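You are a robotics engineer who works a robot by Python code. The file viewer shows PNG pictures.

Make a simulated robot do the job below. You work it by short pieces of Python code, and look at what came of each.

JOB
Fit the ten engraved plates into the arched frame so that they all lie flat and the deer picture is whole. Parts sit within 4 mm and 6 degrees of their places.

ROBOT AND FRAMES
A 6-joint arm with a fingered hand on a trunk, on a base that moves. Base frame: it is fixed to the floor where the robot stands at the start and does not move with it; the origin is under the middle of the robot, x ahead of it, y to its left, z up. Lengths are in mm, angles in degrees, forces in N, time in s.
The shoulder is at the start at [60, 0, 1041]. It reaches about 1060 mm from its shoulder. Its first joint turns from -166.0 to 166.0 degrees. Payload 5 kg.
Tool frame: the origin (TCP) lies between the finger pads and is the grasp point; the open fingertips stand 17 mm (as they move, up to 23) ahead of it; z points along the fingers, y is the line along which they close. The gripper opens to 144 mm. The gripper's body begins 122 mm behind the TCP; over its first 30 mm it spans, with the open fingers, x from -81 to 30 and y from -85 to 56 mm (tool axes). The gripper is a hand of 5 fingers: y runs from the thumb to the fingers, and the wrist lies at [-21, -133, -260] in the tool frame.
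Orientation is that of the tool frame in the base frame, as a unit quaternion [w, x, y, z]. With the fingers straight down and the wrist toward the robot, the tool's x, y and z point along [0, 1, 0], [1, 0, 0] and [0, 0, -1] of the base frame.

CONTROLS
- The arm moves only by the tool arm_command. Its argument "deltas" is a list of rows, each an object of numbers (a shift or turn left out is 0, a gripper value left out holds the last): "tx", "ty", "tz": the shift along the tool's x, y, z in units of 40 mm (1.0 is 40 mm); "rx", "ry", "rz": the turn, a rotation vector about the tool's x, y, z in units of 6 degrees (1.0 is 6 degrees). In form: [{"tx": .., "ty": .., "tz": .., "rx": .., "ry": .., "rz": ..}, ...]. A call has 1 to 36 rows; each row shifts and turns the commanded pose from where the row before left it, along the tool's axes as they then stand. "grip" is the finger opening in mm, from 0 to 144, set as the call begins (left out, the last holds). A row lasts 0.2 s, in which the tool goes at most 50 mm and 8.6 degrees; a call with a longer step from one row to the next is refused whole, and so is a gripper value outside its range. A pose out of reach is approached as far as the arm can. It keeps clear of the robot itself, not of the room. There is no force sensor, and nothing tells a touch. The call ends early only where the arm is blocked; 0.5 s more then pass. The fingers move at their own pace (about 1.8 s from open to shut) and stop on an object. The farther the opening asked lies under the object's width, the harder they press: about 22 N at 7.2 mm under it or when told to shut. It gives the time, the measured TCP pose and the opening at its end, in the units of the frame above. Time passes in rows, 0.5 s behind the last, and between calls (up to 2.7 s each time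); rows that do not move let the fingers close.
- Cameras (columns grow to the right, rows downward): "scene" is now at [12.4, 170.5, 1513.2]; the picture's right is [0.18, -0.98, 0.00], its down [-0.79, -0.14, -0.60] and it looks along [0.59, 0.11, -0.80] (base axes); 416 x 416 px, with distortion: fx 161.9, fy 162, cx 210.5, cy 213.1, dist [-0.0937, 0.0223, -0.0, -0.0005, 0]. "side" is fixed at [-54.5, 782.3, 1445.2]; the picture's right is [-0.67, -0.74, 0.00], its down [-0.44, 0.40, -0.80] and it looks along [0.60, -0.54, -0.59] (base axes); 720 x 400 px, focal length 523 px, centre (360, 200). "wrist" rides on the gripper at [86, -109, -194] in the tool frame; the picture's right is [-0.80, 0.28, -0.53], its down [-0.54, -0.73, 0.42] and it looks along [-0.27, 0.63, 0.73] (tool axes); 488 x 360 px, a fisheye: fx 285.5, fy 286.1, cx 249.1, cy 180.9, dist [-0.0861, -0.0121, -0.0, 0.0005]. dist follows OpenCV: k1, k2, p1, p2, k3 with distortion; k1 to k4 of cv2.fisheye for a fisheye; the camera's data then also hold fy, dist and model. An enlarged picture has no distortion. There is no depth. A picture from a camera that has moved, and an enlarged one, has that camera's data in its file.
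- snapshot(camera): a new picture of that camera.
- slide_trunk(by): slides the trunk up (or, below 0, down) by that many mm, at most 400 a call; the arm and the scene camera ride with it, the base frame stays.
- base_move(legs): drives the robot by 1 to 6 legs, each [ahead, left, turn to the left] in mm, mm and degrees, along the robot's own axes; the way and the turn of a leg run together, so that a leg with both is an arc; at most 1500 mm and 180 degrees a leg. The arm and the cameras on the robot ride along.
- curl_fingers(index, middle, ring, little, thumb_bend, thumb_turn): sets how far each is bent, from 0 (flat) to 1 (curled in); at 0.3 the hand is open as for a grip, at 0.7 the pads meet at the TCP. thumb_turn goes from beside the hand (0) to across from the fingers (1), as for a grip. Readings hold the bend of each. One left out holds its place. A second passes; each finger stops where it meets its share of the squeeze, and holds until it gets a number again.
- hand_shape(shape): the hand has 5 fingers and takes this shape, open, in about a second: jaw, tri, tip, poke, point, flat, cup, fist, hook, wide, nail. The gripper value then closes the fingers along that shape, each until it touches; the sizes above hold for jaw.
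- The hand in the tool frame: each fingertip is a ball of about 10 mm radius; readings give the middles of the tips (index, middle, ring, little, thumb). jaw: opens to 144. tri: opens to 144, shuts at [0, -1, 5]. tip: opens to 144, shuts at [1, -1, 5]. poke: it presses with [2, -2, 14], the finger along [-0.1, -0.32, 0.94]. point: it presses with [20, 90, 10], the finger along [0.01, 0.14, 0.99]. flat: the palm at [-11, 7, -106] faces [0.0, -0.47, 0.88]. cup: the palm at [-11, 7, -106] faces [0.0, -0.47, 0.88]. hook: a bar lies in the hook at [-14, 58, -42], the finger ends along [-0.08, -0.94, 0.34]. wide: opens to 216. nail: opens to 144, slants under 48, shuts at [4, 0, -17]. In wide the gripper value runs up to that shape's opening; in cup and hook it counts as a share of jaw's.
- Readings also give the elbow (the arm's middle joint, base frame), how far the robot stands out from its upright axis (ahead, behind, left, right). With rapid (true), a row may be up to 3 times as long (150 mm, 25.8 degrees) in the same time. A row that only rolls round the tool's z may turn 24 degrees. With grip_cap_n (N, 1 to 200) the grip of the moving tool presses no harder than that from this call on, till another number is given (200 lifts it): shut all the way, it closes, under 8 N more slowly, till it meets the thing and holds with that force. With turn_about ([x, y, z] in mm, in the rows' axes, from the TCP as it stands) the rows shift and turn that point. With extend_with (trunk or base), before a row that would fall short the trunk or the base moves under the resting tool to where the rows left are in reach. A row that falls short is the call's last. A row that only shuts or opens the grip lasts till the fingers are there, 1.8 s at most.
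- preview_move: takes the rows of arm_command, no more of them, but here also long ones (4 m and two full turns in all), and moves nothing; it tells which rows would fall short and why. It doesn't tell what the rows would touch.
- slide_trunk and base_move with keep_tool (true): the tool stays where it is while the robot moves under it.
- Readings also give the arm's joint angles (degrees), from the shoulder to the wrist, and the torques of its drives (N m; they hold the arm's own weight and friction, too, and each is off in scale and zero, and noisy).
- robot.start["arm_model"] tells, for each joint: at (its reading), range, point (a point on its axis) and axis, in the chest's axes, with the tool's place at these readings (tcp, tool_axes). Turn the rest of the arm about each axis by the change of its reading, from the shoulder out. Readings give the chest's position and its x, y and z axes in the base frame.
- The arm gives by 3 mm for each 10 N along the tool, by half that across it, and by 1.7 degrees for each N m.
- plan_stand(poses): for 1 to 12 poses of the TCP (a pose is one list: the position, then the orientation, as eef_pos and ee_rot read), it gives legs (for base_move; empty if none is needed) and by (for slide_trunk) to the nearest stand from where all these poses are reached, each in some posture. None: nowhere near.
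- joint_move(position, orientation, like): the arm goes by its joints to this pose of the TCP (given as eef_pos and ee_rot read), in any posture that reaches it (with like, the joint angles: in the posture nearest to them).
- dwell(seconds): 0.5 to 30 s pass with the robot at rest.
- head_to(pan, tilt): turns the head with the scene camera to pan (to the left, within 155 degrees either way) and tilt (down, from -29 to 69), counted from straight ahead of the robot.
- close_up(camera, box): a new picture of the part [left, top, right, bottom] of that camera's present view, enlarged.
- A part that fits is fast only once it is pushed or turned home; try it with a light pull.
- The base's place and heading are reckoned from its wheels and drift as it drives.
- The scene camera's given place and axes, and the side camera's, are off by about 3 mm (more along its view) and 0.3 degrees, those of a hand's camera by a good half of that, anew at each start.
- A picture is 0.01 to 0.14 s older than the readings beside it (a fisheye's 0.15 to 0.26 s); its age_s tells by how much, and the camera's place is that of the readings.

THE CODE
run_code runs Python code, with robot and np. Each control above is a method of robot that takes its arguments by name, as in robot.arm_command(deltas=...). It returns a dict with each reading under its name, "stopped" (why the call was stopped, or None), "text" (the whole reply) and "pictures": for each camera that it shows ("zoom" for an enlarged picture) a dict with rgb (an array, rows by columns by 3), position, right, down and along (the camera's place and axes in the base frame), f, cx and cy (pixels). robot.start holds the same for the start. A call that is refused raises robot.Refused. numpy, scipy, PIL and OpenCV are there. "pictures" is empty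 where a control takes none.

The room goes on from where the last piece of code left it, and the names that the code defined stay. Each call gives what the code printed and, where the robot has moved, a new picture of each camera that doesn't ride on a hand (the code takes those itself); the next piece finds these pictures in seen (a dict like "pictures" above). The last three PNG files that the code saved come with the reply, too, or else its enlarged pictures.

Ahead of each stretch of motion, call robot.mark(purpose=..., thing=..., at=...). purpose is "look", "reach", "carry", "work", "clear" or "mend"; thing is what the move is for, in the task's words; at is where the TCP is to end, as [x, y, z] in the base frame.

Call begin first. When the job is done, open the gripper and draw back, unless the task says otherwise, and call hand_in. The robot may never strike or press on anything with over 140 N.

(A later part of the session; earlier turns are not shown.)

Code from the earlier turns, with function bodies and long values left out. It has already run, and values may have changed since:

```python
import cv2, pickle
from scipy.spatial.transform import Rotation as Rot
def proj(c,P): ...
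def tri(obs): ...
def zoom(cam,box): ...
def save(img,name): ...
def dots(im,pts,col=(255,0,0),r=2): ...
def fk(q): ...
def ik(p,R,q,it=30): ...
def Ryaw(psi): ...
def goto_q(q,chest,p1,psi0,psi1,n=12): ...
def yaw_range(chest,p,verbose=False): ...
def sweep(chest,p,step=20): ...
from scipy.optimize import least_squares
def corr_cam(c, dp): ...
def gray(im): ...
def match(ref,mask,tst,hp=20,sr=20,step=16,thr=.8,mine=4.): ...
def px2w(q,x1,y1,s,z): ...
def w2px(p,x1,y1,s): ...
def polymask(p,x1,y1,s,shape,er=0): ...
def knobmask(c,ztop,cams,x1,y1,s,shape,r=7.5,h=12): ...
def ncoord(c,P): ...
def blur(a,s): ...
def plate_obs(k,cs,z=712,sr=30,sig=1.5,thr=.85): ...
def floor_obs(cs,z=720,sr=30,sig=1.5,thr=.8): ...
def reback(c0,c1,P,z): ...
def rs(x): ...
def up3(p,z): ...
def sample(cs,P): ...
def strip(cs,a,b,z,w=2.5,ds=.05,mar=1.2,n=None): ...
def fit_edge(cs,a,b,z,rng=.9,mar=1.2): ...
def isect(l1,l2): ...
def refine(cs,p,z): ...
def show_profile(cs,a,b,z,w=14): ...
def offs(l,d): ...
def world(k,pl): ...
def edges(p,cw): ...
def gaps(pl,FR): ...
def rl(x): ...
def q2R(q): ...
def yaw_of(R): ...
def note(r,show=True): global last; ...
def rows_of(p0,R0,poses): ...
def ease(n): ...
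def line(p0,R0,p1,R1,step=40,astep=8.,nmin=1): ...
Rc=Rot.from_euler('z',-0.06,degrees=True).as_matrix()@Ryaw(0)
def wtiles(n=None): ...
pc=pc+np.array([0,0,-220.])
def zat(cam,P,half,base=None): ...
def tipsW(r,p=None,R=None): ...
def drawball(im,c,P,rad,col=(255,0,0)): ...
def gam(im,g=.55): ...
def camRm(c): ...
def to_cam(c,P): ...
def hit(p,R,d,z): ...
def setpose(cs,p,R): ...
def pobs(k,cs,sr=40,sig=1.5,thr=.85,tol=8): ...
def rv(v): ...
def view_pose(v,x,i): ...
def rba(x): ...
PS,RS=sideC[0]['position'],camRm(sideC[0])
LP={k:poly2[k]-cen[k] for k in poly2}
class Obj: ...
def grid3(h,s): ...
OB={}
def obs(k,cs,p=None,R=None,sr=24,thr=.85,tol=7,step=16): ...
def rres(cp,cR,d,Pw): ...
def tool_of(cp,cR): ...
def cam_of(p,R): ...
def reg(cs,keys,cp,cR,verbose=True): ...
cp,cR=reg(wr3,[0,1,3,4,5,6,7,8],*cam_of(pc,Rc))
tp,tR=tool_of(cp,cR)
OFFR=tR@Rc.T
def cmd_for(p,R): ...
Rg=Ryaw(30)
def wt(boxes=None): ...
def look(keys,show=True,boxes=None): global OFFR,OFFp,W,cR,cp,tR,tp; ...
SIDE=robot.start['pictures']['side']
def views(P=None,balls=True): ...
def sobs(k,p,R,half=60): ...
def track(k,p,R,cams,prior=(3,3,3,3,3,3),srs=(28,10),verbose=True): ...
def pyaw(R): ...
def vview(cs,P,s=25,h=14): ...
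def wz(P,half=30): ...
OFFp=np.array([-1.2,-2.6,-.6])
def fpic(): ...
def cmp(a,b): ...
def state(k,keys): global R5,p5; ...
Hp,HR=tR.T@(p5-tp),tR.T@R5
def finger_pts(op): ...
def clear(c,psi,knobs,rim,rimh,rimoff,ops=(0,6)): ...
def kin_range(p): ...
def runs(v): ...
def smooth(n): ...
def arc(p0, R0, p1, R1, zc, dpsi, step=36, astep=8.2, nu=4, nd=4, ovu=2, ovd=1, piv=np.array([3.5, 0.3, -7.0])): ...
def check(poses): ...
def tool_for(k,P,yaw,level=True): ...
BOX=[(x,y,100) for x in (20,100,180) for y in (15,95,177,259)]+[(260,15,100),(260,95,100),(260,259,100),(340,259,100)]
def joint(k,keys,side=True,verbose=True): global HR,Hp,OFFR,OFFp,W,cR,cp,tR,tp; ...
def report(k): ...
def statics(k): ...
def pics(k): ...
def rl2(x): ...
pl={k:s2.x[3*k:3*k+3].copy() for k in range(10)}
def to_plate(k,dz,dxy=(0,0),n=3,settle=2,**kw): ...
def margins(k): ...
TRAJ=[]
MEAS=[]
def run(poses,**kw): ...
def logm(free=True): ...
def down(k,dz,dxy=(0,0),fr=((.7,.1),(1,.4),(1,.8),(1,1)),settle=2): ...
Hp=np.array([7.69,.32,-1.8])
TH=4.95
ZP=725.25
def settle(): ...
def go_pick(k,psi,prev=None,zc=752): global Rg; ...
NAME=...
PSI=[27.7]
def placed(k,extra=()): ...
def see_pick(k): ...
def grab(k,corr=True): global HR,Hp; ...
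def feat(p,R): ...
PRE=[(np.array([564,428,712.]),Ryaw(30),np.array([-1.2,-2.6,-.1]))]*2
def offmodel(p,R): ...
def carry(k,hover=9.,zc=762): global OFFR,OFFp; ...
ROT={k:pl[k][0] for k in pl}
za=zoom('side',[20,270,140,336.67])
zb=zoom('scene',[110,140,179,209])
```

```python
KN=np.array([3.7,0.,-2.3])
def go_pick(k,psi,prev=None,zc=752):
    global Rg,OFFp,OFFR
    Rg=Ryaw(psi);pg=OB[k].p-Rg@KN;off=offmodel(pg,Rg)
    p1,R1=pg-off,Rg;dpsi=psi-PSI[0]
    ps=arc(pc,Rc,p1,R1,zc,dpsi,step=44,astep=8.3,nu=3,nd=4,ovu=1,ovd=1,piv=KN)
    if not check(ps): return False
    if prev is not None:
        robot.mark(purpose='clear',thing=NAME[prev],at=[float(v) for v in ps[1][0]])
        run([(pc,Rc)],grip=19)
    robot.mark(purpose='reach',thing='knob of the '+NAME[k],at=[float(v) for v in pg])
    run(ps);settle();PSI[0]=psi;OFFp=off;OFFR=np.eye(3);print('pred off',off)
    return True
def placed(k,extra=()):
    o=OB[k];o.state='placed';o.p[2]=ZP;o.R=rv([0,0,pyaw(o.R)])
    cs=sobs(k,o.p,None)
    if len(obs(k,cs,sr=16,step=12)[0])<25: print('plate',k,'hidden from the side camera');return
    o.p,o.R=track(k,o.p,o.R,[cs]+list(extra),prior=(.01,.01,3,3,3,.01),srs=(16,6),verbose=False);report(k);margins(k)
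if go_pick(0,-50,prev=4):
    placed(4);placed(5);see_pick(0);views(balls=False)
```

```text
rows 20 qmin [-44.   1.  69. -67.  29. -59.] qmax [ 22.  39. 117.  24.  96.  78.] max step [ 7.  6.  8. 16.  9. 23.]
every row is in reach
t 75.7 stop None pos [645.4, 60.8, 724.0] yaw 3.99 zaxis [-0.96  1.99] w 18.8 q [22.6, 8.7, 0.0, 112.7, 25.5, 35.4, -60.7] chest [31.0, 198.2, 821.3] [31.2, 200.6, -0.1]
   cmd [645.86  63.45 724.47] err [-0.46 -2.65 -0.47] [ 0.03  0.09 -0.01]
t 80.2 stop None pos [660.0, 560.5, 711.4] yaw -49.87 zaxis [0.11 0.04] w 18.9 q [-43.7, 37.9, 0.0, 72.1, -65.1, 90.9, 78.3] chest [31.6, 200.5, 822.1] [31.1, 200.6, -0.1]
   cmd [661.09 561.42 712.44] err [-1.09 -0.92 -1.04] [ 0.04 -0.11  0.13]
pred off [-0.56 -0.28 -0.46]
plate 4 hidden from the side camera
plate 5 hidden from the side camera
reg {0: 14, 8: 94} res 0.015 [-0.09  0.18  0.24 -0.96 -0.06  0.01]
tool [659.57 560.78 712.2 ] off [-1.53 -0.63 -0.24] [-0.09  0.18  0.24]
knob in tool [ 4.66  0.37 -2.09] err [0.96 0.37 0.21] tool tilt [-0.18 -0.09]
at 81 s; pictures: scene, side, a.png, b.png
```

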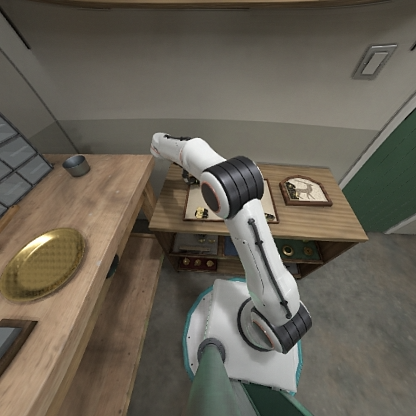

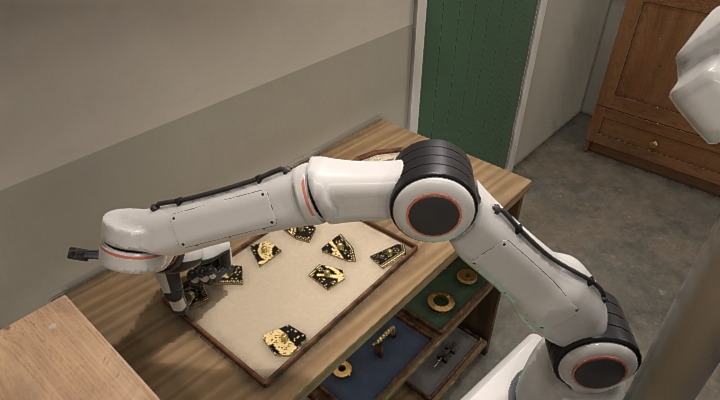

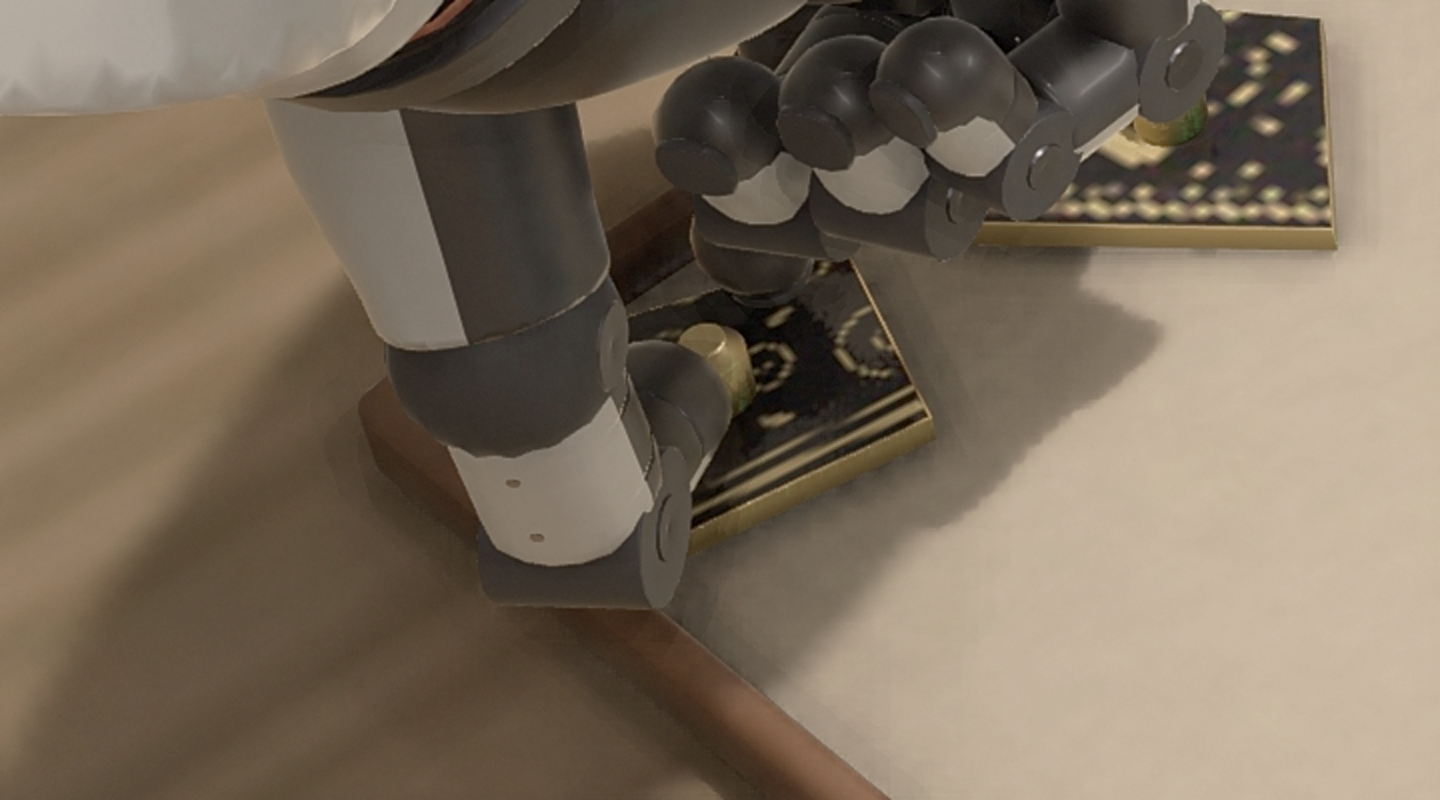

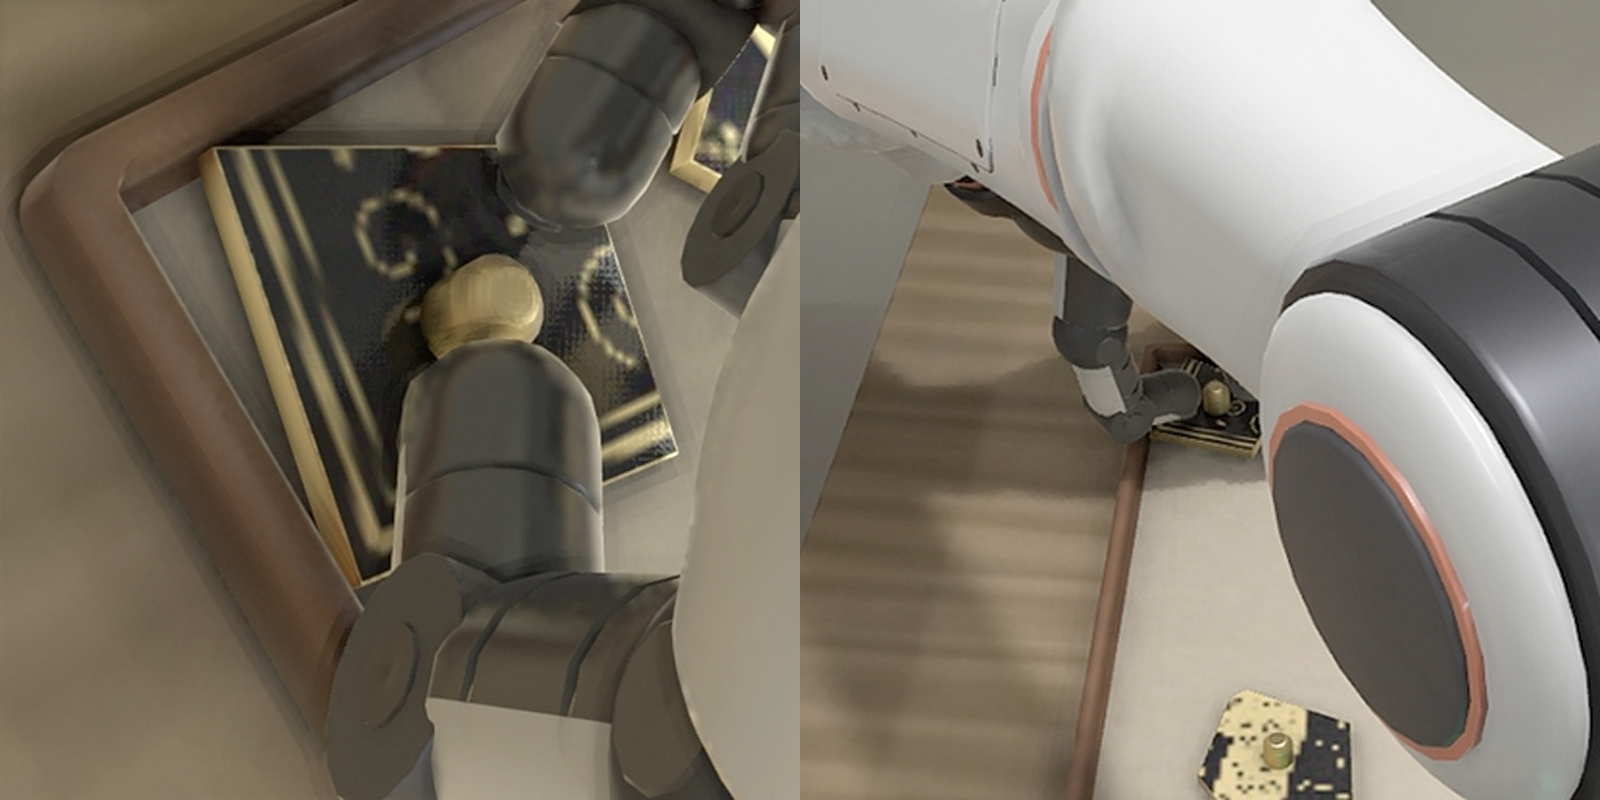

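```python
def limit_joints(poses,mx=11):
    q=np.array(last['joint angles']);ch=np.array(last['chest position']);q,_=ik(pc-ch,Rc,q);out=[];p0,R0=pc,Rc
    for p,R in poses:
        q1,_=ik(p-ch,R,q);n=int(np.ceil(np.abs(q1-q).max()/mx)) or 1;v=Rot.from_matrix(R@R0.T).as_rotvec()
        out+=[(p0+(p-p0)*t,Rot.from_rotvec(v*t).as_matrix()@R0) for t in np.arange(1,n+1)/n];p0,R0,q=p,R,q1
    return out
def retime(poses,mx=13):
    # resample the path so that no joint has to turn more than mx per row, keeping the speed smooth
    q=np.array(last['joint angles']);ch=np.array(last['chest position']);q,_=ik(pc-ch,Rc,q);P=[(pc,Rc)]+list(poses);c=[]
    for p,R in poses:
        q1,_=ik(p-ch,R,q);c.append(max(1,np.abs(q1-q).max()/mx));q=q1
    if max(c)<=1: return poses
    c=np.array(c);c=np.maximum(c,np.convolve(np.r_[c[0],c,c[-1]],[.3,.4,.3],'valid'));T=np.r_[0,np.cumsum(c)];n=int(np.ceil(T[-1]));out=[]
    for u in np.interp(np.arange(1,n+1)*T[-1]/n,T,np.arange(len(P))):
        i=min(int(u),len(P)-2);t=u-i;(p0,R0),(p,R)=P[i],P[i+1]
        out.append((p0+(p-p0)*t,Rot.from_rotvec(Rot.from_matrix(R@R0.T).as_rotvec()*t).as_matrix()@R0))
    return out
_arc=arc
def arc(*a,**k): return retime(_arc(*a,**k))
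def grab(k,corr=False):
    global Hp,HR
    e=tR.T@(OB[k].p-tp)
    robot.mark(purpose='reach',thing='knob of the '+NAME[k],at=[float(v) for v in pc])
    if corr:
        p1=pc+(OB[k].p-(tp+tR@KN));run([(pc+(p1-pc)*s,Rc) for s in (.6,1)]);e=KN.copy()
    r=run([(pc,Rc)]*5,grip=0)
    o=OB[k];o.state='held';Hp=np.array([e[0],0,e[2]+.5]);HR=tR.T@o.R
    return r['width']
wd=grab(0)
if 1.5<wd<5 and carry(0):
    joint(0,statics(0));logm();margins(0);pics(0)
```

```text
t 82.8 stop None pos [661.1, 559.0, 711.8] yaw -49.87 zaxis [0.11 0.04] w 3.5 q [-43.7, 37.9, 0.0, 72.1, -65.1, 90.9, 78.2] chest [31.5, 200.4, 822.1] [31.2, 200.6, -0.1]
   cmd [661.09 561.42 712.44] err [ 0.01 -2.42 -0.64] [ 0.04 -0.11  0.13]
rows 29 qmin [ -44.    3.   67.  -66.   30. -130.] qmax [ 38.  38. 114.  25.  96.  77.] max step [ 5.  6.  8. 10. 10. 13.]
every row is in reach
t 89.7 stop None pos [666.7, -83.4, 732.5] yaw 54.72 zaxis [-0.03 -0.11] w 1.0 q [38.0, 38.1, 0.0, 69.0, 10.2, 92.9, -130.2] chest [32.2, 199.7, 821.9] [31.2, 200.6, -0.1]
   cmd [667.37 -80.76 732.3 ] err [-0.67 -2.64  0.2 ] [ 0.04  0.17 -0.07]
psi 54.79522381282628 pred off [-0.33 -1.72  0.38] width 1.0
static {'F': 113, 1: 10, 2: 34, 3: 79, 4: 55, 5: 108, 6: 65, 7: 99, 8: 75, 9: 41} plate w/s 6 0 res 0.083 | off [-0.88  0.13 -0.01] [-0.04 -0.01 -0.15] | in hand [ 6.97  0.27 -1.45] change [0.34 0.   1.83 2.31 0.27 0.14]
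plate 0 p [660.96 -76.37 733.71] above seat 8.46 xy err [-2.27  3.42] yaw err -1.99 tilt [0.18 0.31]
gaps {'w0': [-1.77, 0.01], 'w1': [3.55, 5.27]} corner heights [8.39 8.23 8.45 8.64]
at 90 s; pictures: scene, side, a.png, b.png
```

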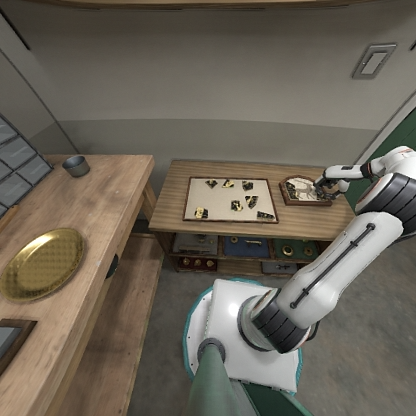

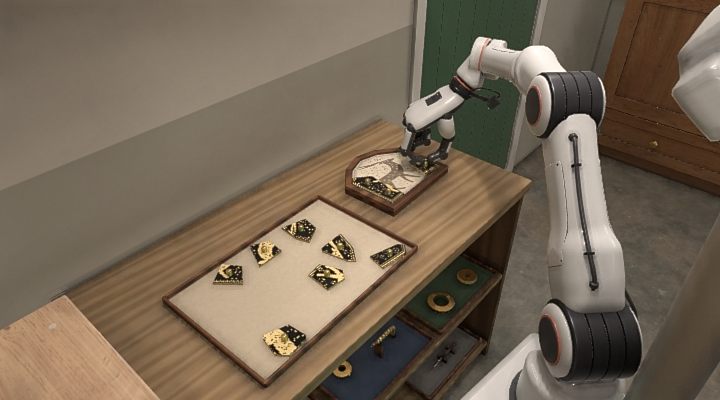

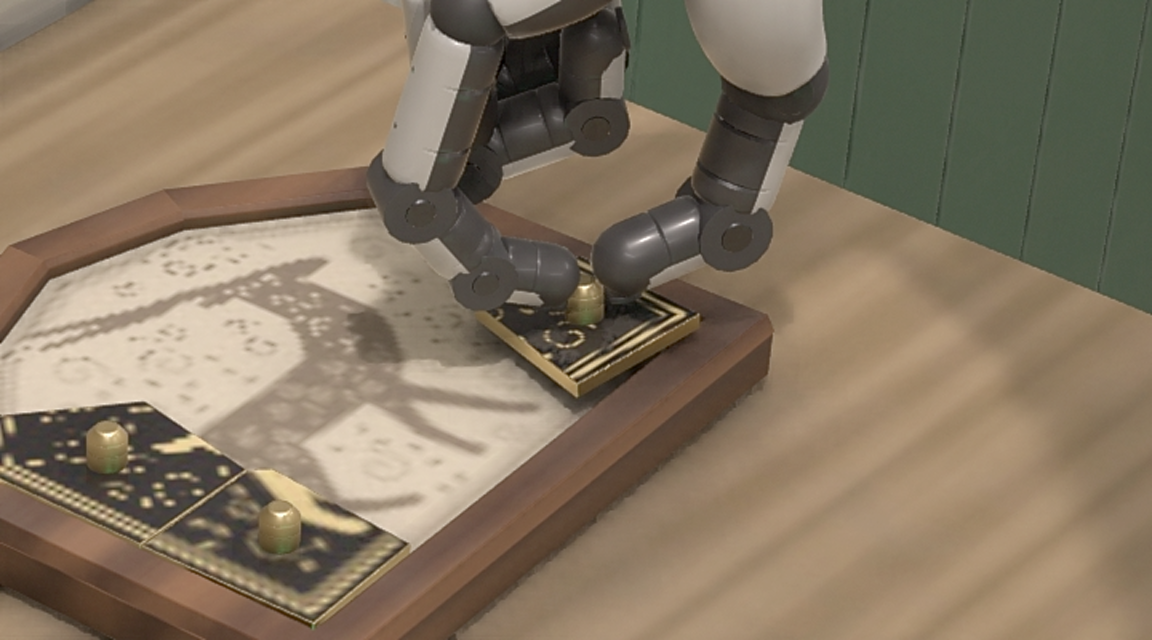

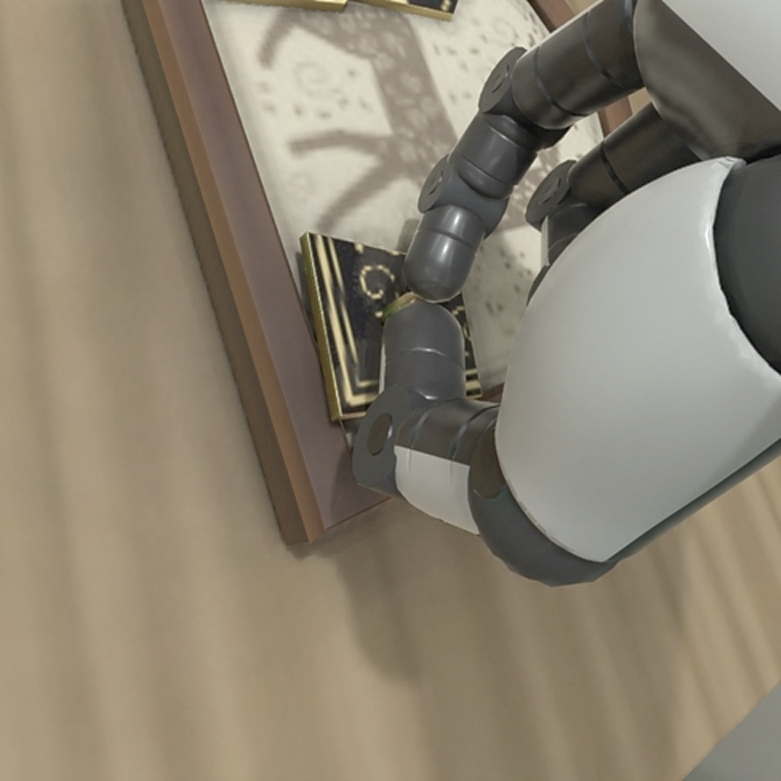

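```python
def gold(im): im=np.asarray(im,np.float32);return im[...,0]*.5+im[...,1]*.5-im[...,2]*.55
def bp(a,s1=2.,s2=10): return blur(a,s1)-blur(a,s2)
def pmask(k,cs,p,R,er=.8):
    cp_=R.T@(np.array(cs[0]['position'])-p);o=OB[k]
    return o.mask*(1-knobmask(np.zeros(2),0,[cp_],60,60,4,o.mask.shape))
def coarse(k,cs,p,R,rng=8,ang=8):
    o=OB[k];m=pmask(k,cs,p,R).astype(np.float32);g=gold(o.rgb)
    A=(blur(g*m,2)/np.maximum(blur(m,2),1e-3)-blur(g*m,8)/np.maximum(blur(m,8),1e-3))*m
    B=np.clip(bp(gold(sample(cs,o.G@R.T+p)),2,8),-25,25);n=int(rng*4);best=(-1e18,)
    for a in np.arange(-ang,ang+.1,1.):
        M=cv2.getRotationMatrix2D((239.5,239.5),a,1);Ar=cv2.warpAffine(A,M,(480,480))[n:-n,n:-n]
        e=cv2.matchTemplate(B,Ar,cv2.TM_CCORR);i,j=np.unravel_index(np.argmax(e),e.shape)
        if e[i,j]>best[0]: best=(e[i,j],a,-(i-n)/4,-(j-n)/4)
    return p+R@np.array([best[2],best[3],0]),R@rv([0,0,best[1]]),best[0]/(A*A).sum(),best[1:]
def obs2(k,cs,p,R,hp=16,step=10,thr=.85,sig=2.0):
    o=OB[k];m=pmask(k,cs,p,R);A=blur(gold(o.rgb),sig);B=blur(gold(sample(cs,o.G@R.T+p)),sig)
    gy,gx=np.gradient(A);out=[]
    for r in range(40,440,step):
        for c in range(40,440,step):
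            w=m[r-hp:r+hp+1,c-hp:c+hp+1]>0
            if w.mean()<.6: continue
            a=A[r-hp:r+hp+1,c-hp:c+hp+1][w];sa=a.std()
            if sa<6: continue
            Jm=np.c_[gx[r-hp:r+hp+1,c-hp:c+hp+1][w],gy[r-hp:r+hp+1,c-hp:c+hp+1][w]]/sa;a=(a-a.mean())/sa
            Jm=Jm-Jm.mean(0);Jm=Jm-np.outer(a,a@Jm/len(a));Hh=Jm.T@Jm/len(a);ev,V=np.linalg.eigh(Hh)
            use=(ev>.1*ev[1])&(ev>.002)
            if not use.any(): continue
            d=np.zeros(2);ok=True
            for it in range(6):
                b=cv2.getRectSubPix(B,(2*hp+1,2*hp+1),(c+d[0],r+d[1]))[w];sb=b.std()
                if sb<2: ok=False;break
                b=(b-b.mean())/sb;gq=V.T@(Jm.T@(a-b))/len(a);d=d+V@(use*gq/np.maximum(ev,1e-6))
                if np.abs(d).max()>5: ok=False;break
            if not ok or (a@b)/len(a)<thr: continue
            for i in range(2):
                if use[i]: out.append((c,r,c+d[0],r+d[1],-V[1,i],-V[0,i],min(1,np.sqrt(ev[i]/.015))))
    M=np.array(out).reshape(-1,7)
    if len(M)==0: return np.zeros((0,3)),np.zeros((0,3)),np.zeros((0,2))
    a=px2w(M[:,:2],60,60,4,0);b=px2w(M[:,2:4],60,60,4,0)@R.T+p
    return a,to_cam(cs[0],b),M[:,4:6]*M[:,6:]
def pres(cp_,cR_,O,P,Rp):
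    a,d,V=O;c=Rp.T@(cp_-P);D=d@cR_.T@Rp;h=c+D*(-c[2]/D[:,2])[:,None];return ((h-a)[:,:2]*V).sum(1)
def joint(k,keys,side=True,fresh=True):
    global cp,cR,tp,tR,OFFp,OFFR,W,Hp,HR,CS
    o=OB[k];cp0,cR0=cam_of(pc+OFFp,OFFR@Rc);cp,cR=cp0,cR0;tp,tR=tool_of(cp,cR);o.p,o.R=tp+tR@Hp,tR@HR
    if fresh: W=wt(BOX);CS=sobs(k,o.p,None)
    x=np.zeros(12);x[11]=0
    def unpack(x):
        c,R=cp0+x[3:6],rv(x[:3])@cR0;t,Rt=tool_of(c,R)
        return c,R,t,Rt,t+Rt@(Hp+x[9:12]),Rt@rv(x[6:9])@HR
    def stat(sr):
        cc=setpose(W,cp,cR);O={j:obs(j,cc,sr=sr,thr=.8 if j=='F' else .85) for j in keys};return {j:v for j,v in O.items() if len(v[0])>=6}
    def fs(x,O):
        c,R=unpack(x)[:2];return [rres(c,R,d,a@OB[j].R.T+OB[j].p)/(.3 if j=='F' else .15) for j,(a,d) in O.items()]+[x[:3]/.4,x[3:6]/3,x[6:9]/3,x[9:]/1.5]
    O=stat(26);x=least_squares(lambda x:np.concatenate(fs(x,O)),x,loss='cauchy').x;cp,cR,tp,tR,o.p,o.R=unpack(x)
    O=stat(8);cc=setpose(W,cp,cR)
    pw,Rw,sw,bw=coarse(k,cc,o.p,o.R);ps_,Rs_,ss,bs=coarse(k,CS,o.p,o.R)
    E0=(np.zeros((0,3)),np.zeros((0,3)),np.zeros((0,2)))
    for it in range(3):
        cc=setpose(W,cp,cR)
        Ow=obs2(k,cc,pw,Rw,thr=.8 if it==0 else .85);Os=obs2(k,CS,ps_,Rs_,thr=.8 if it==0 else .85) if side else E0
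        if len(Os[0])<25: Os=E0
        def f(x):
            c,R,t,Rt,P,Rp=unpack(x);return np.concatenate(fs(x,O)+[pres(c,R,Ow,P,Rp)/.15,pres(PS,RS,Os,P,Rp)/.15])
        if it==0: x=least_squares(f,x,loss='soft_l1').x
        s=least_squares(f,x,loss='cauchy');x=s.x;cp,cR,tp,tR,o.p,o.R=unpack(x);pw=ps_=o.p;Rw=Rs_=o.R
    OFFp=tp-pc;OFFR=tR@Rc.T;Hp,HR=tR.T@(o.p-tp),tR.T@o.R
    rw,rs_=pres(cp,cR,Ow,o.p,o.R),pres(PS,RS,Os,o.p,o.R)
    print('static',{j:len(v[0]) for j,v in O.items()},'coarse %.2f %.2f'%(sw,ss),bw,bs,'plate w/s',len(rw),len(rs_),'res %.3f %.3f'%(np.median(np.abs(rw)),np.median(np.abs(rs_)) if len(rs_) else 0))
    print('off',OFFp,np.degrees(Rot.from_matrix(OFFR).as_rotvec()),'| in hand',Hp,'change',x[6:]);report(k)
def outline(im,c,k,sc,col=(255,0,0)):
    o=OB[k]
    for dz in (0,-TH):
        q=proj(c,up3(LP[k],dz)@o.R.T+o.p)*sc-.5;dots(im,q,col if dz==0 else (0,255,255),2)
def pics(k):
    zs=setpose([zat('side',OB[k].p,60,SIDE)],PS,RS)[0];im=cv2.resize(gam(zs['rgb'],.7),None,fx=1.8,fy=1.8,interpolation=cv2.INTER_CUBIC);outline(im,zs,k,1.8);save(im,'a.png')
    zw=setpose([zoom('wrist',[160,160,320,320])],cp,cR)[0];im=cv2.resize(gam(zw['rgb'],.7),None,fx=1.8,fy=1.8,interpolation=cv2.INTER_CUBIC);outline(im,zw,k,1.8);save(im,'b.png')
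placed(4);placed(5)
joint(0,statics(0));margins(0);pics(0);print(last['fingertips'])
```

```text
plate 4 p [644.63  67.05 725.25] above seat -0.00 xy err [ 0.26 -0.24] yaw err 1.05 tilt [-0. -0.]
gaps {'w0': [1.3, 0.48], 'w6': [1.38, 0.39], 5: [0.84, 0.41]} corner heights [-0.03 -0.03 -0.03 -0.03 -0.03]
plate 5 p [706.89  76.65 725.25] above seat -0.00 xy err [0.13 0.  ] yaw err 0.22 tilt [ 0. -0.]
gaps {'w6': [0.82, 0.6], 'w5': [0.65, 0.58], 4: [0.92, 1.47]} corner heights [-0.03 -0.03 -0.03 -0.03 -0.03]
static {'F': 112, 1: 10, 2: 35, 3: 79, 4: 55, 5: 108, 6: 65, 7: 99, 8: 75, 9: 41} coarse 0.39 0.38 (np.float64(-8.0), np.float64(-0.5), np.float64(1.5)) (np.float64(-6.0), np.float64(0.75), np.float64(1.25)) plate w/s 132 164 res 0.024 0.019
off [-0.84 -0.16  0.45] [-0.07 -0.04 -0.15] | in hand [ 7.49 -0.73  0.23] change [ 4.14  1.16  8.89  0.53 -1.    1.68]
plate 0 p [660.   -77.17 732.47] above seat 7.22 xy err [-3.23  2.62] yaw err -10.90 tilt [3.71 2.72]
gaps {'w0': [-6.34, 3.41], 'w1': [-0.65, 8.77]} corner heights [7.38 4.53 6.83 9.96]
[[9.1, 10.2, -15.3], [-12.4, -2.8, -83.5], [-35.9, -6.1, -93.2], [-52.3, -7.9, -99.2], [7.5, -14.2, -16.8]]
at 90 s; pictures: a.png, b.png
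```

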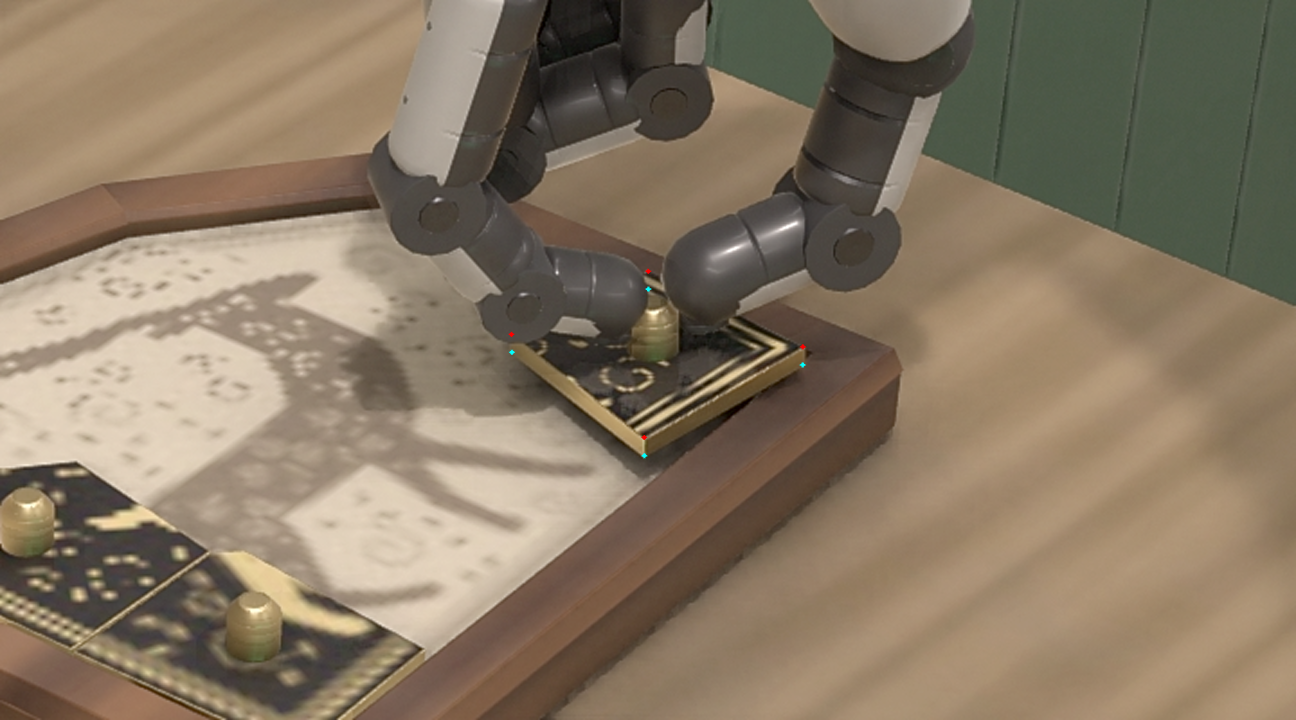

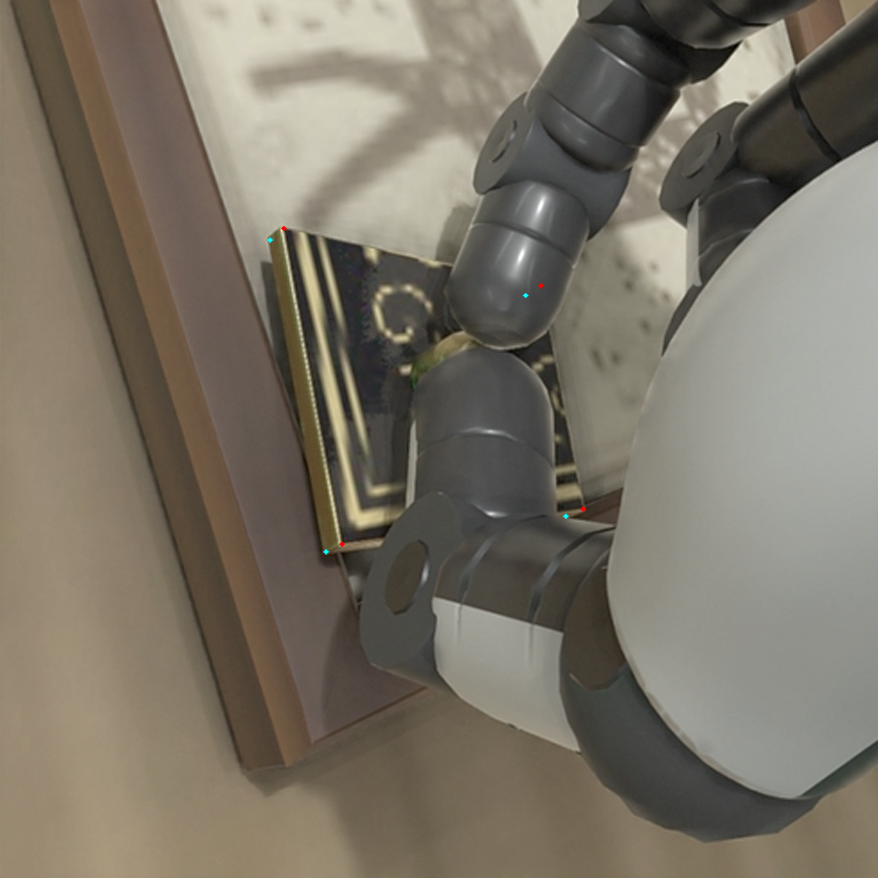

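```python
robot.mark(purpose='carry',thing=NAME[0],at=[float(v) for v in tool_for(0,np.r_[pl[0][1:],ZP],pl[0][0])[0]])
p1,R1=tool_for(0,np.r_[pl[0][1:],ZP+8],pl[0][0]);print(yaw_of(R1),np.degrees(R1[:2,2]))
to_plate(0,8,n=4,settle=0);settle();PSI[0]=yaw_of(Rc)
joint(0,statics(0));logm();margins(0);print(last['fingertips'])
```

```text
65.59602890015563 [3.34 3.19]
t 91.4 stop None pos [671.8, -85.2, 734.9] yaw 65.91 zaxis [3.19 3.42] w 0.9 q [39.0, 44.0, 0.0, 60.3, 6.6, 106.0, -145.1] chest [32.2, 199.6, 821.9] [31.1, 200.6, -0.1]
   cmd [671.17 -82.09 733.32] err [ 0.63 -3.11  1.58] [0.14 0.09 0.18]
static {'F': 88, 2: 35, 3: 88, 4: 51, 5: 104, 6: 63, 7: 100, 8: 32, 9: 38} coarse 0.42 0.47 (np.float64(0.0), np.float64(0.0), np.float64(0.0)) (np.float64(-2.0), np.float64(0.5), np.float64(0.25)) plate w/s 129 156 res 0.079 0.110
off [-0.7  -0.86  1.52] [0.02 0.11 0.19] | in hand [ 7.35 -0.55  0.51] change [-0.97 -0.16  0.18 -0.15  0.18  0.28]
plate 0 p [663.57 -80.41 734.09] above seat 8.84 xy err [ 0.35 -0.62] yaw err 0.17 tilt [-0.39 -0.92]
gaps {'w0': [1.12, 0.93], 'w1': [0.16, 0.02]} corner heights [9.   9.34 8.69 8.24]
[[9.1, 10.2, -15.3], [-12.4, -2.8, -83.5], [-35.9, -6.1, -93.2], [-52.3, -7.9, -99.2], [6.8, -14.8, -17.1]]
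at 92 s; pictures: scene, side, 799_zoom.png, 800_zoom.png, 801_zoom.png
```

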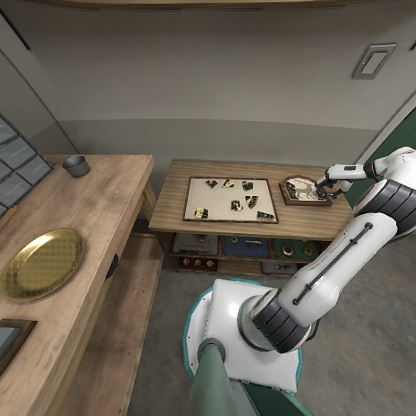

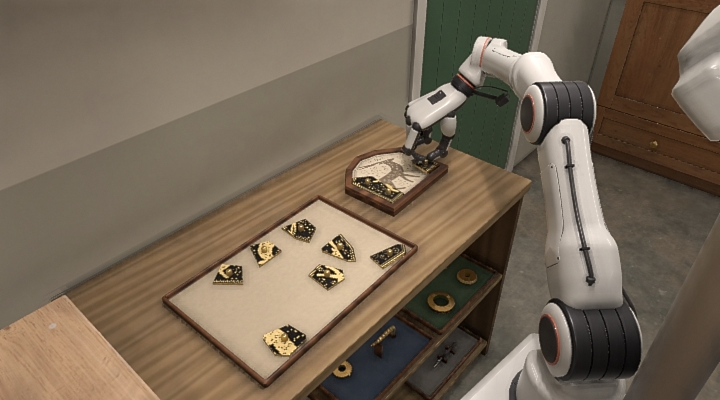

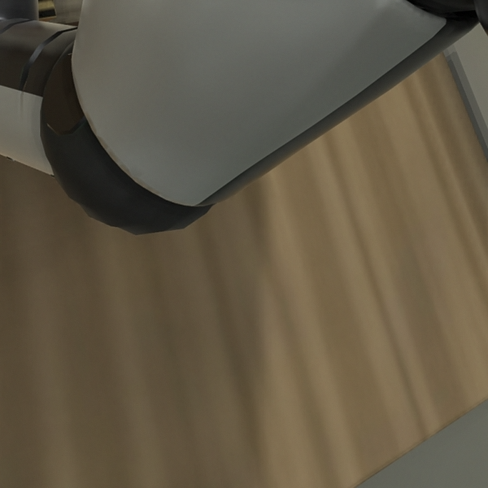

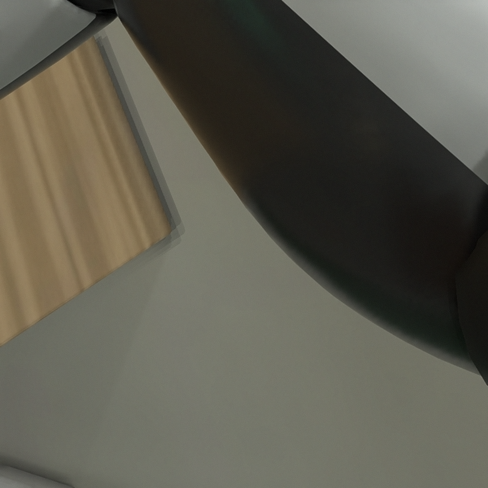

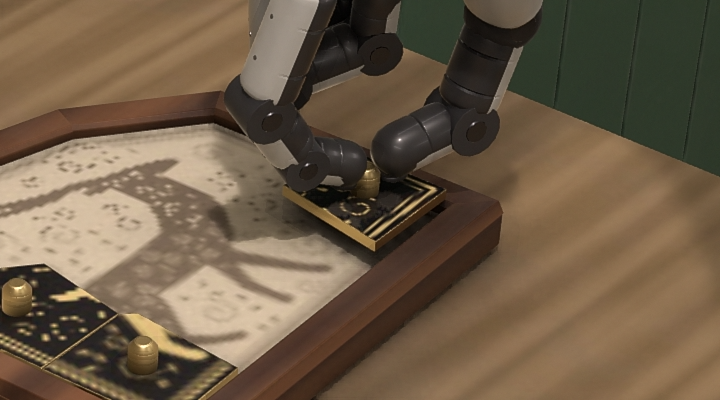

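```python
def single(k,cs,p,R,prior=(.01,.01,3,3,3,.01),thr=.85):
    for it in range(3):
        O=obs2(k,cs,p,R,thr=thr);p0,R0=p,R
        if len(O[0])<20: return p,R,0,9
        s=least_squares(lambda x:np.r_[pres(np.array(cs[0]['position']),camRm(cs[0]),O,p0+x[3:],rv(x[:3])@R0)/.15,x/np.array(prior)],np.zeros(6),loss='cauchy')
        p,R=p0+s.x[3:],rv(s.x[:3])@R0
    return p,R,len(O[0]),np.median(np.abs(s.fun[:-6]))*.15
o=OB[0]
for cs in (setpose(W,cp,cR),CS):
    p,R,n,e=single(0,cs,o.p,o.R,prior=(3,3,3,3,3,.01));print(p,pyaw(R)-pl[0][0],np.degrees(R[:2,2]),n,e)
pics(0)
```

```text
[663.51 -80.39 734.09] 0.49790155435131567 [ 0.17 -0.6 ] 128 0.01819298222916093
[663.36 -80.48 734.09] -0.9595794334019843 [ 0.15 -0.72] 156 0.02006907760751822
at 92 s; pictures: a.png, b.png
```

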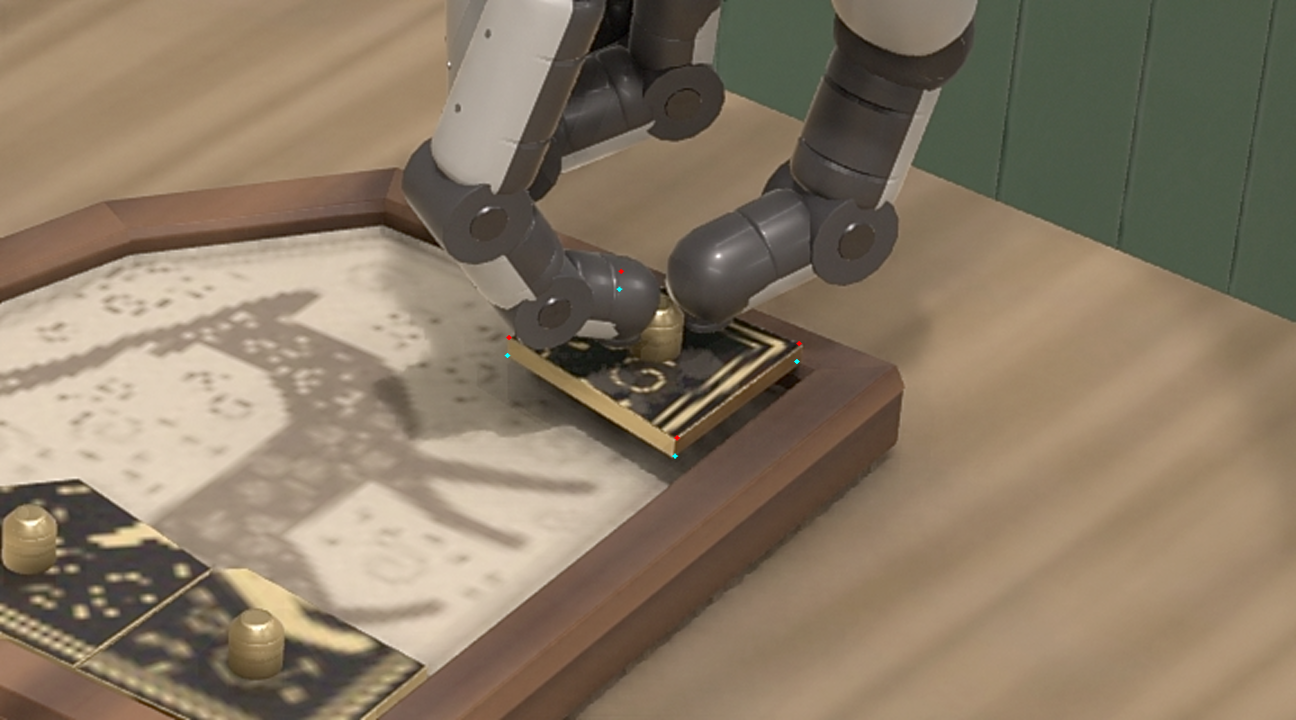

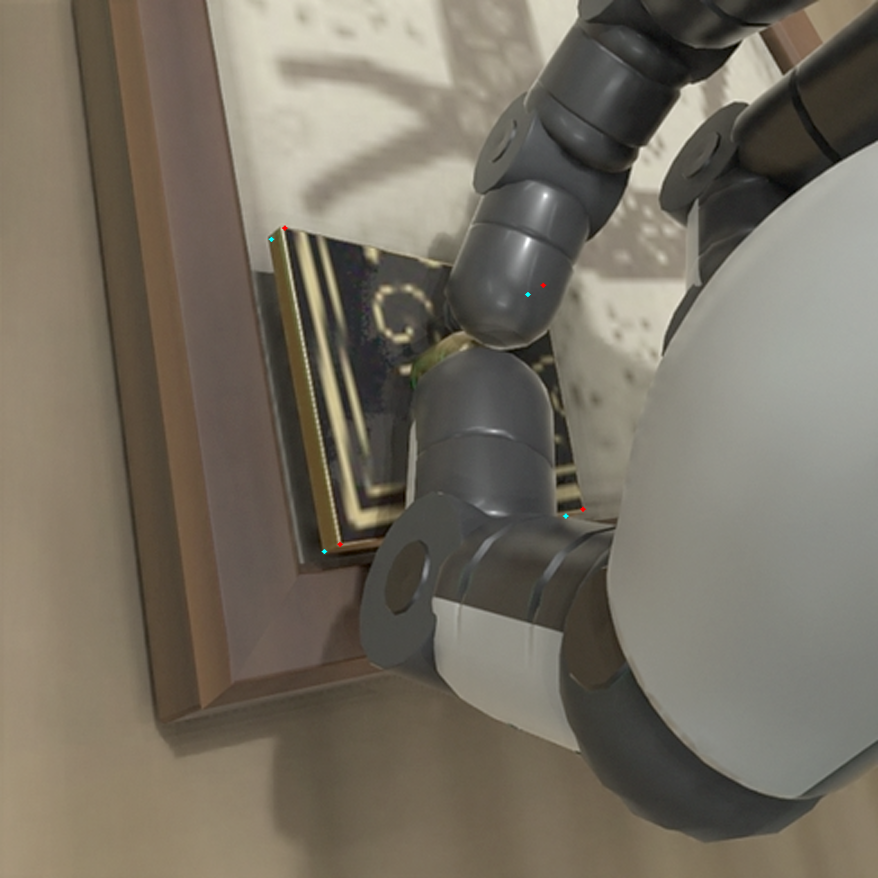

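```python
settle();joint(0,statics(0));margins(0);print(last['width'],last['fingertips'])
for cs in (setpose(W,cp,cR),CS):
    p,R,n,e=single(0,cs,o.p,o.R,prior=(3,3,3,3,3,.01));print(p,pyaw(R)-pl[0][0],np.degrees(R[:2,2]),n,e)
save(cv2.resize(gam(zoom('wrist',[215,195,285,265])['rgb'],.5),None,fx=1.8,fy=1.8),'b.png');save(cv2.resize(gam(zat('side',o.p+[0,0,8],25,SIDE)['rgb'],.45),None,fx=1.8,fy=1.8),'a.png')
```

```text
static {'F': 88, 2: 36, 3: 88, 4: 51, 5: 104, 6: 63, 7: 100, 8: 32, 9: 38} coarse 0.41 0.46 (np.float64(-3.0), np.float64(0.0), np.float64(0.5)) (np.float64(-3.0), np.float64(0.25), np.float64(0.25)) plate w/s 130 150 res 0.022 0.020
off [-0.7  -0.8   1.38] [0.02 0.15 0.17] | in hand [ 7.8  -0.69  0.41] change [-0.67  0.45  2.36  0.45 -0.14 -0.1 ]
plate 0 p [663.1  -80.3  734.04] above seat 8.79 xy err [-0.13 -0.52] yaw err -2.16 tilt [-0.13 -1.83]
gaps {'w0': [-0.29, 1.64], 'w1': [-0.56, 1.31]} corner heights [9.5  9.5  8.17 7.86]
1.1 [[9.1, 10.2, -15.3], [-12.4, -2.8, -83.5], [-35.9, -6.1, -93.2], [-52.3, -7.9, -99.2], [6.8, -14.8, -17.1]]
[663.13 -80.28 734.04] -2.027908082714376 [-0.33 -2.18] 130 0.019112242381017195
[663.12 -80.3  734.04] -2.1283943577187046 [-0.14 -1.82] 150 0.019381653681501826
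at 92 s; pictures: scene, side, b.png, a.png
```

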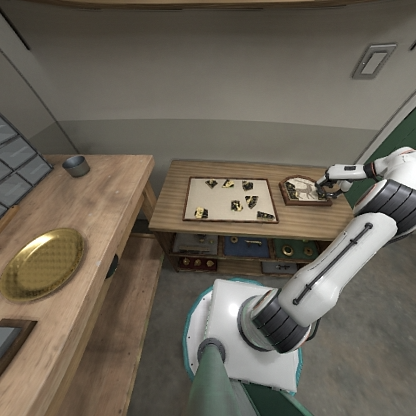

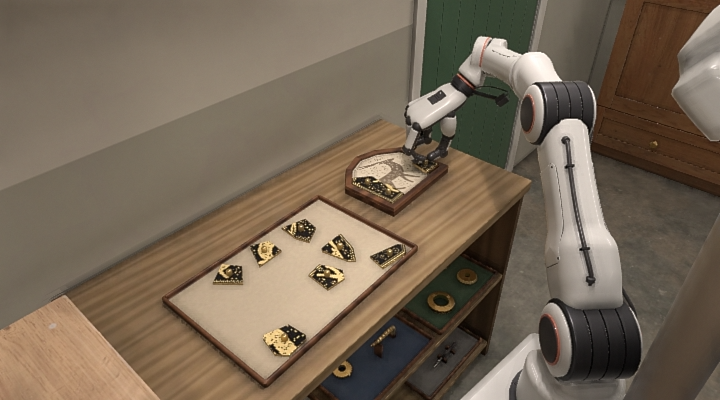

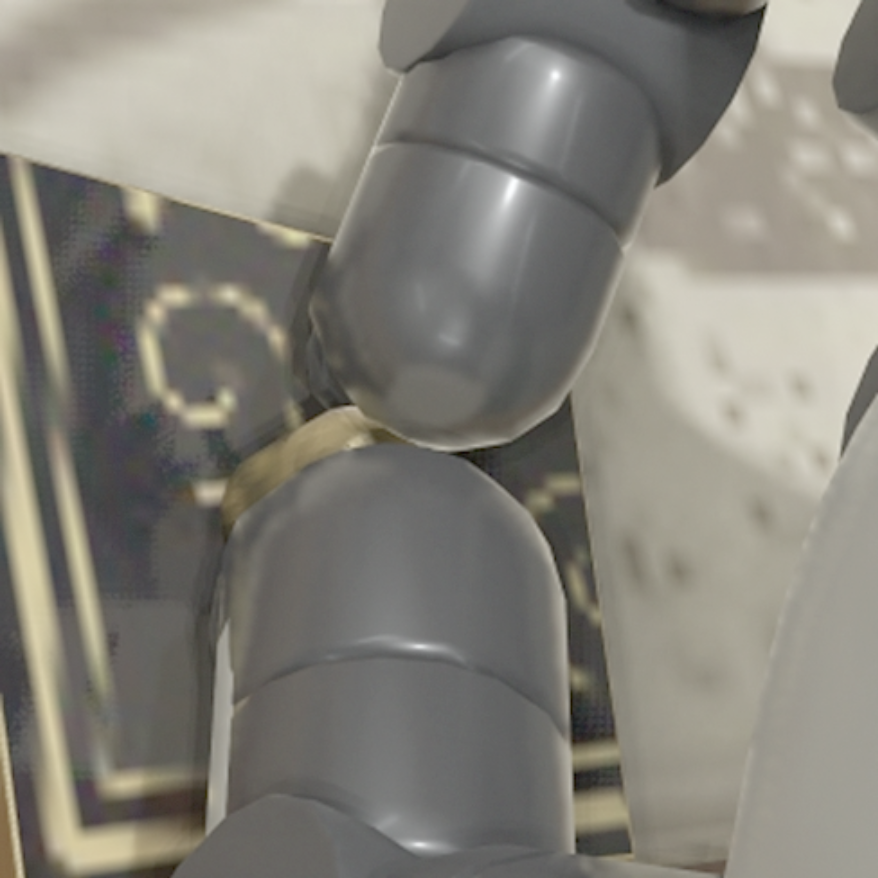

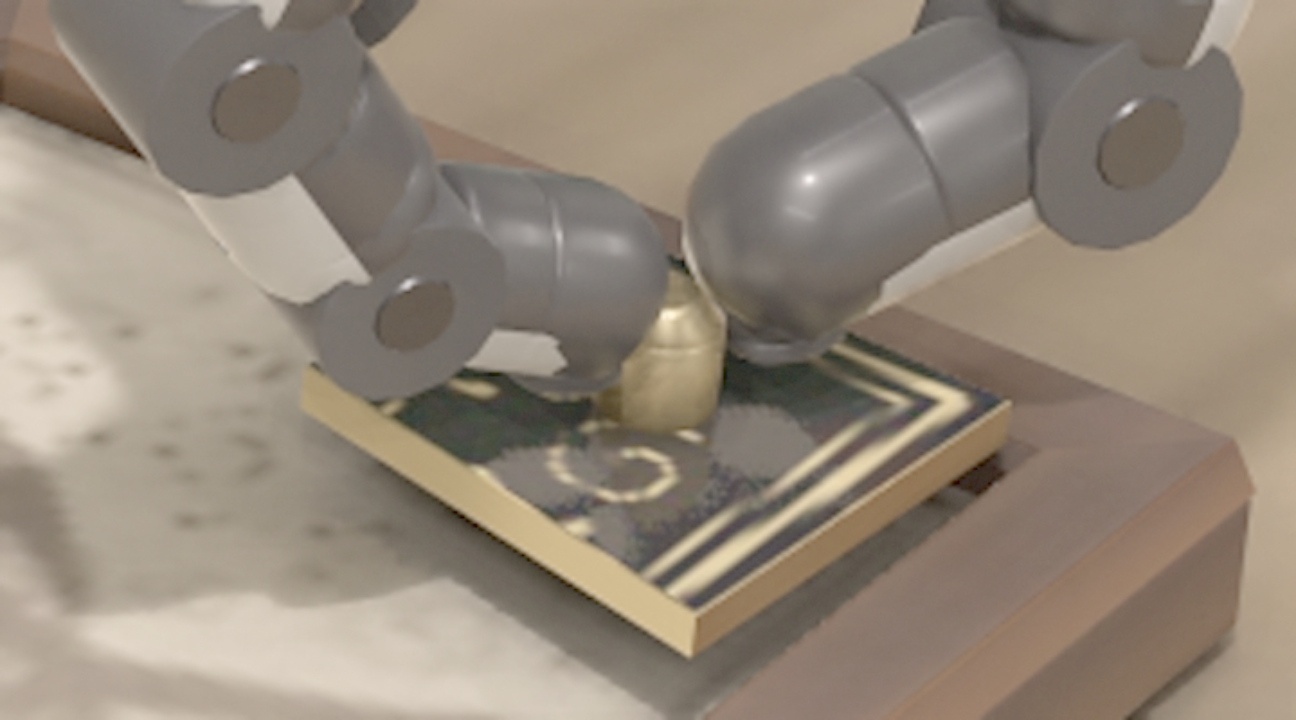

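```python
down(0,-.2,(.25,.35),fr=((.6,.1),(1,.35),(1,.65),(1,.9),(1,1)),settle=0);settle()
joint(0,statics(0));logm(False);margins(0);pics(0)
```

```text
t 93.6 stop None pos [672.1, -82.4, 725.5] yaw 68.02 zaxis [3.11 1.61] w 1.2 q [38.1, 44.1, 0.0, 60.8, 5.6, 104.7, -146.2] chest [32.2, 199.6, 821.9] [31.1, 200.6, -0.1]
   cmd [671.64 -80.93 724.39] err [ 0.46 -1.47  1.11] [ 0.06 -0.02  0.08]
static {'F': 83, 2: 8, 3: 88, 4: 52, 5: 104, 6: 63, 7: 100, 8: 33, 9: 37} coarse 0.42 0.45 (np.float64(0.0), np.float64(0.0), np.float64(0.0)) (np.float64(0.0), np.float64(0.25), np.float64(-0.25)) plate w/s 131 143 res 0.017 0.017
off [ 0.12 -1.02  1.42] [-0.07 -0.19  0.08] | in hand [ 7.87 -0.71  0.39] change [ 0.01  0.4   0.16  0.07 -0.01 -0.02]
plate 0 p [664.24 -79.63 725.06] above seat -0.19 xy err [1.01 0.16] yaw err -0.23 tilt [ 0.04 -0.06]
gaps {'w0': [1.68, 1.86], 'w1': [0.58, 0.78]} corner heights [-0.17 -0.22 -0.26 -0.23]
at 94 s; pictures: scene, side, a.png, b.png
```

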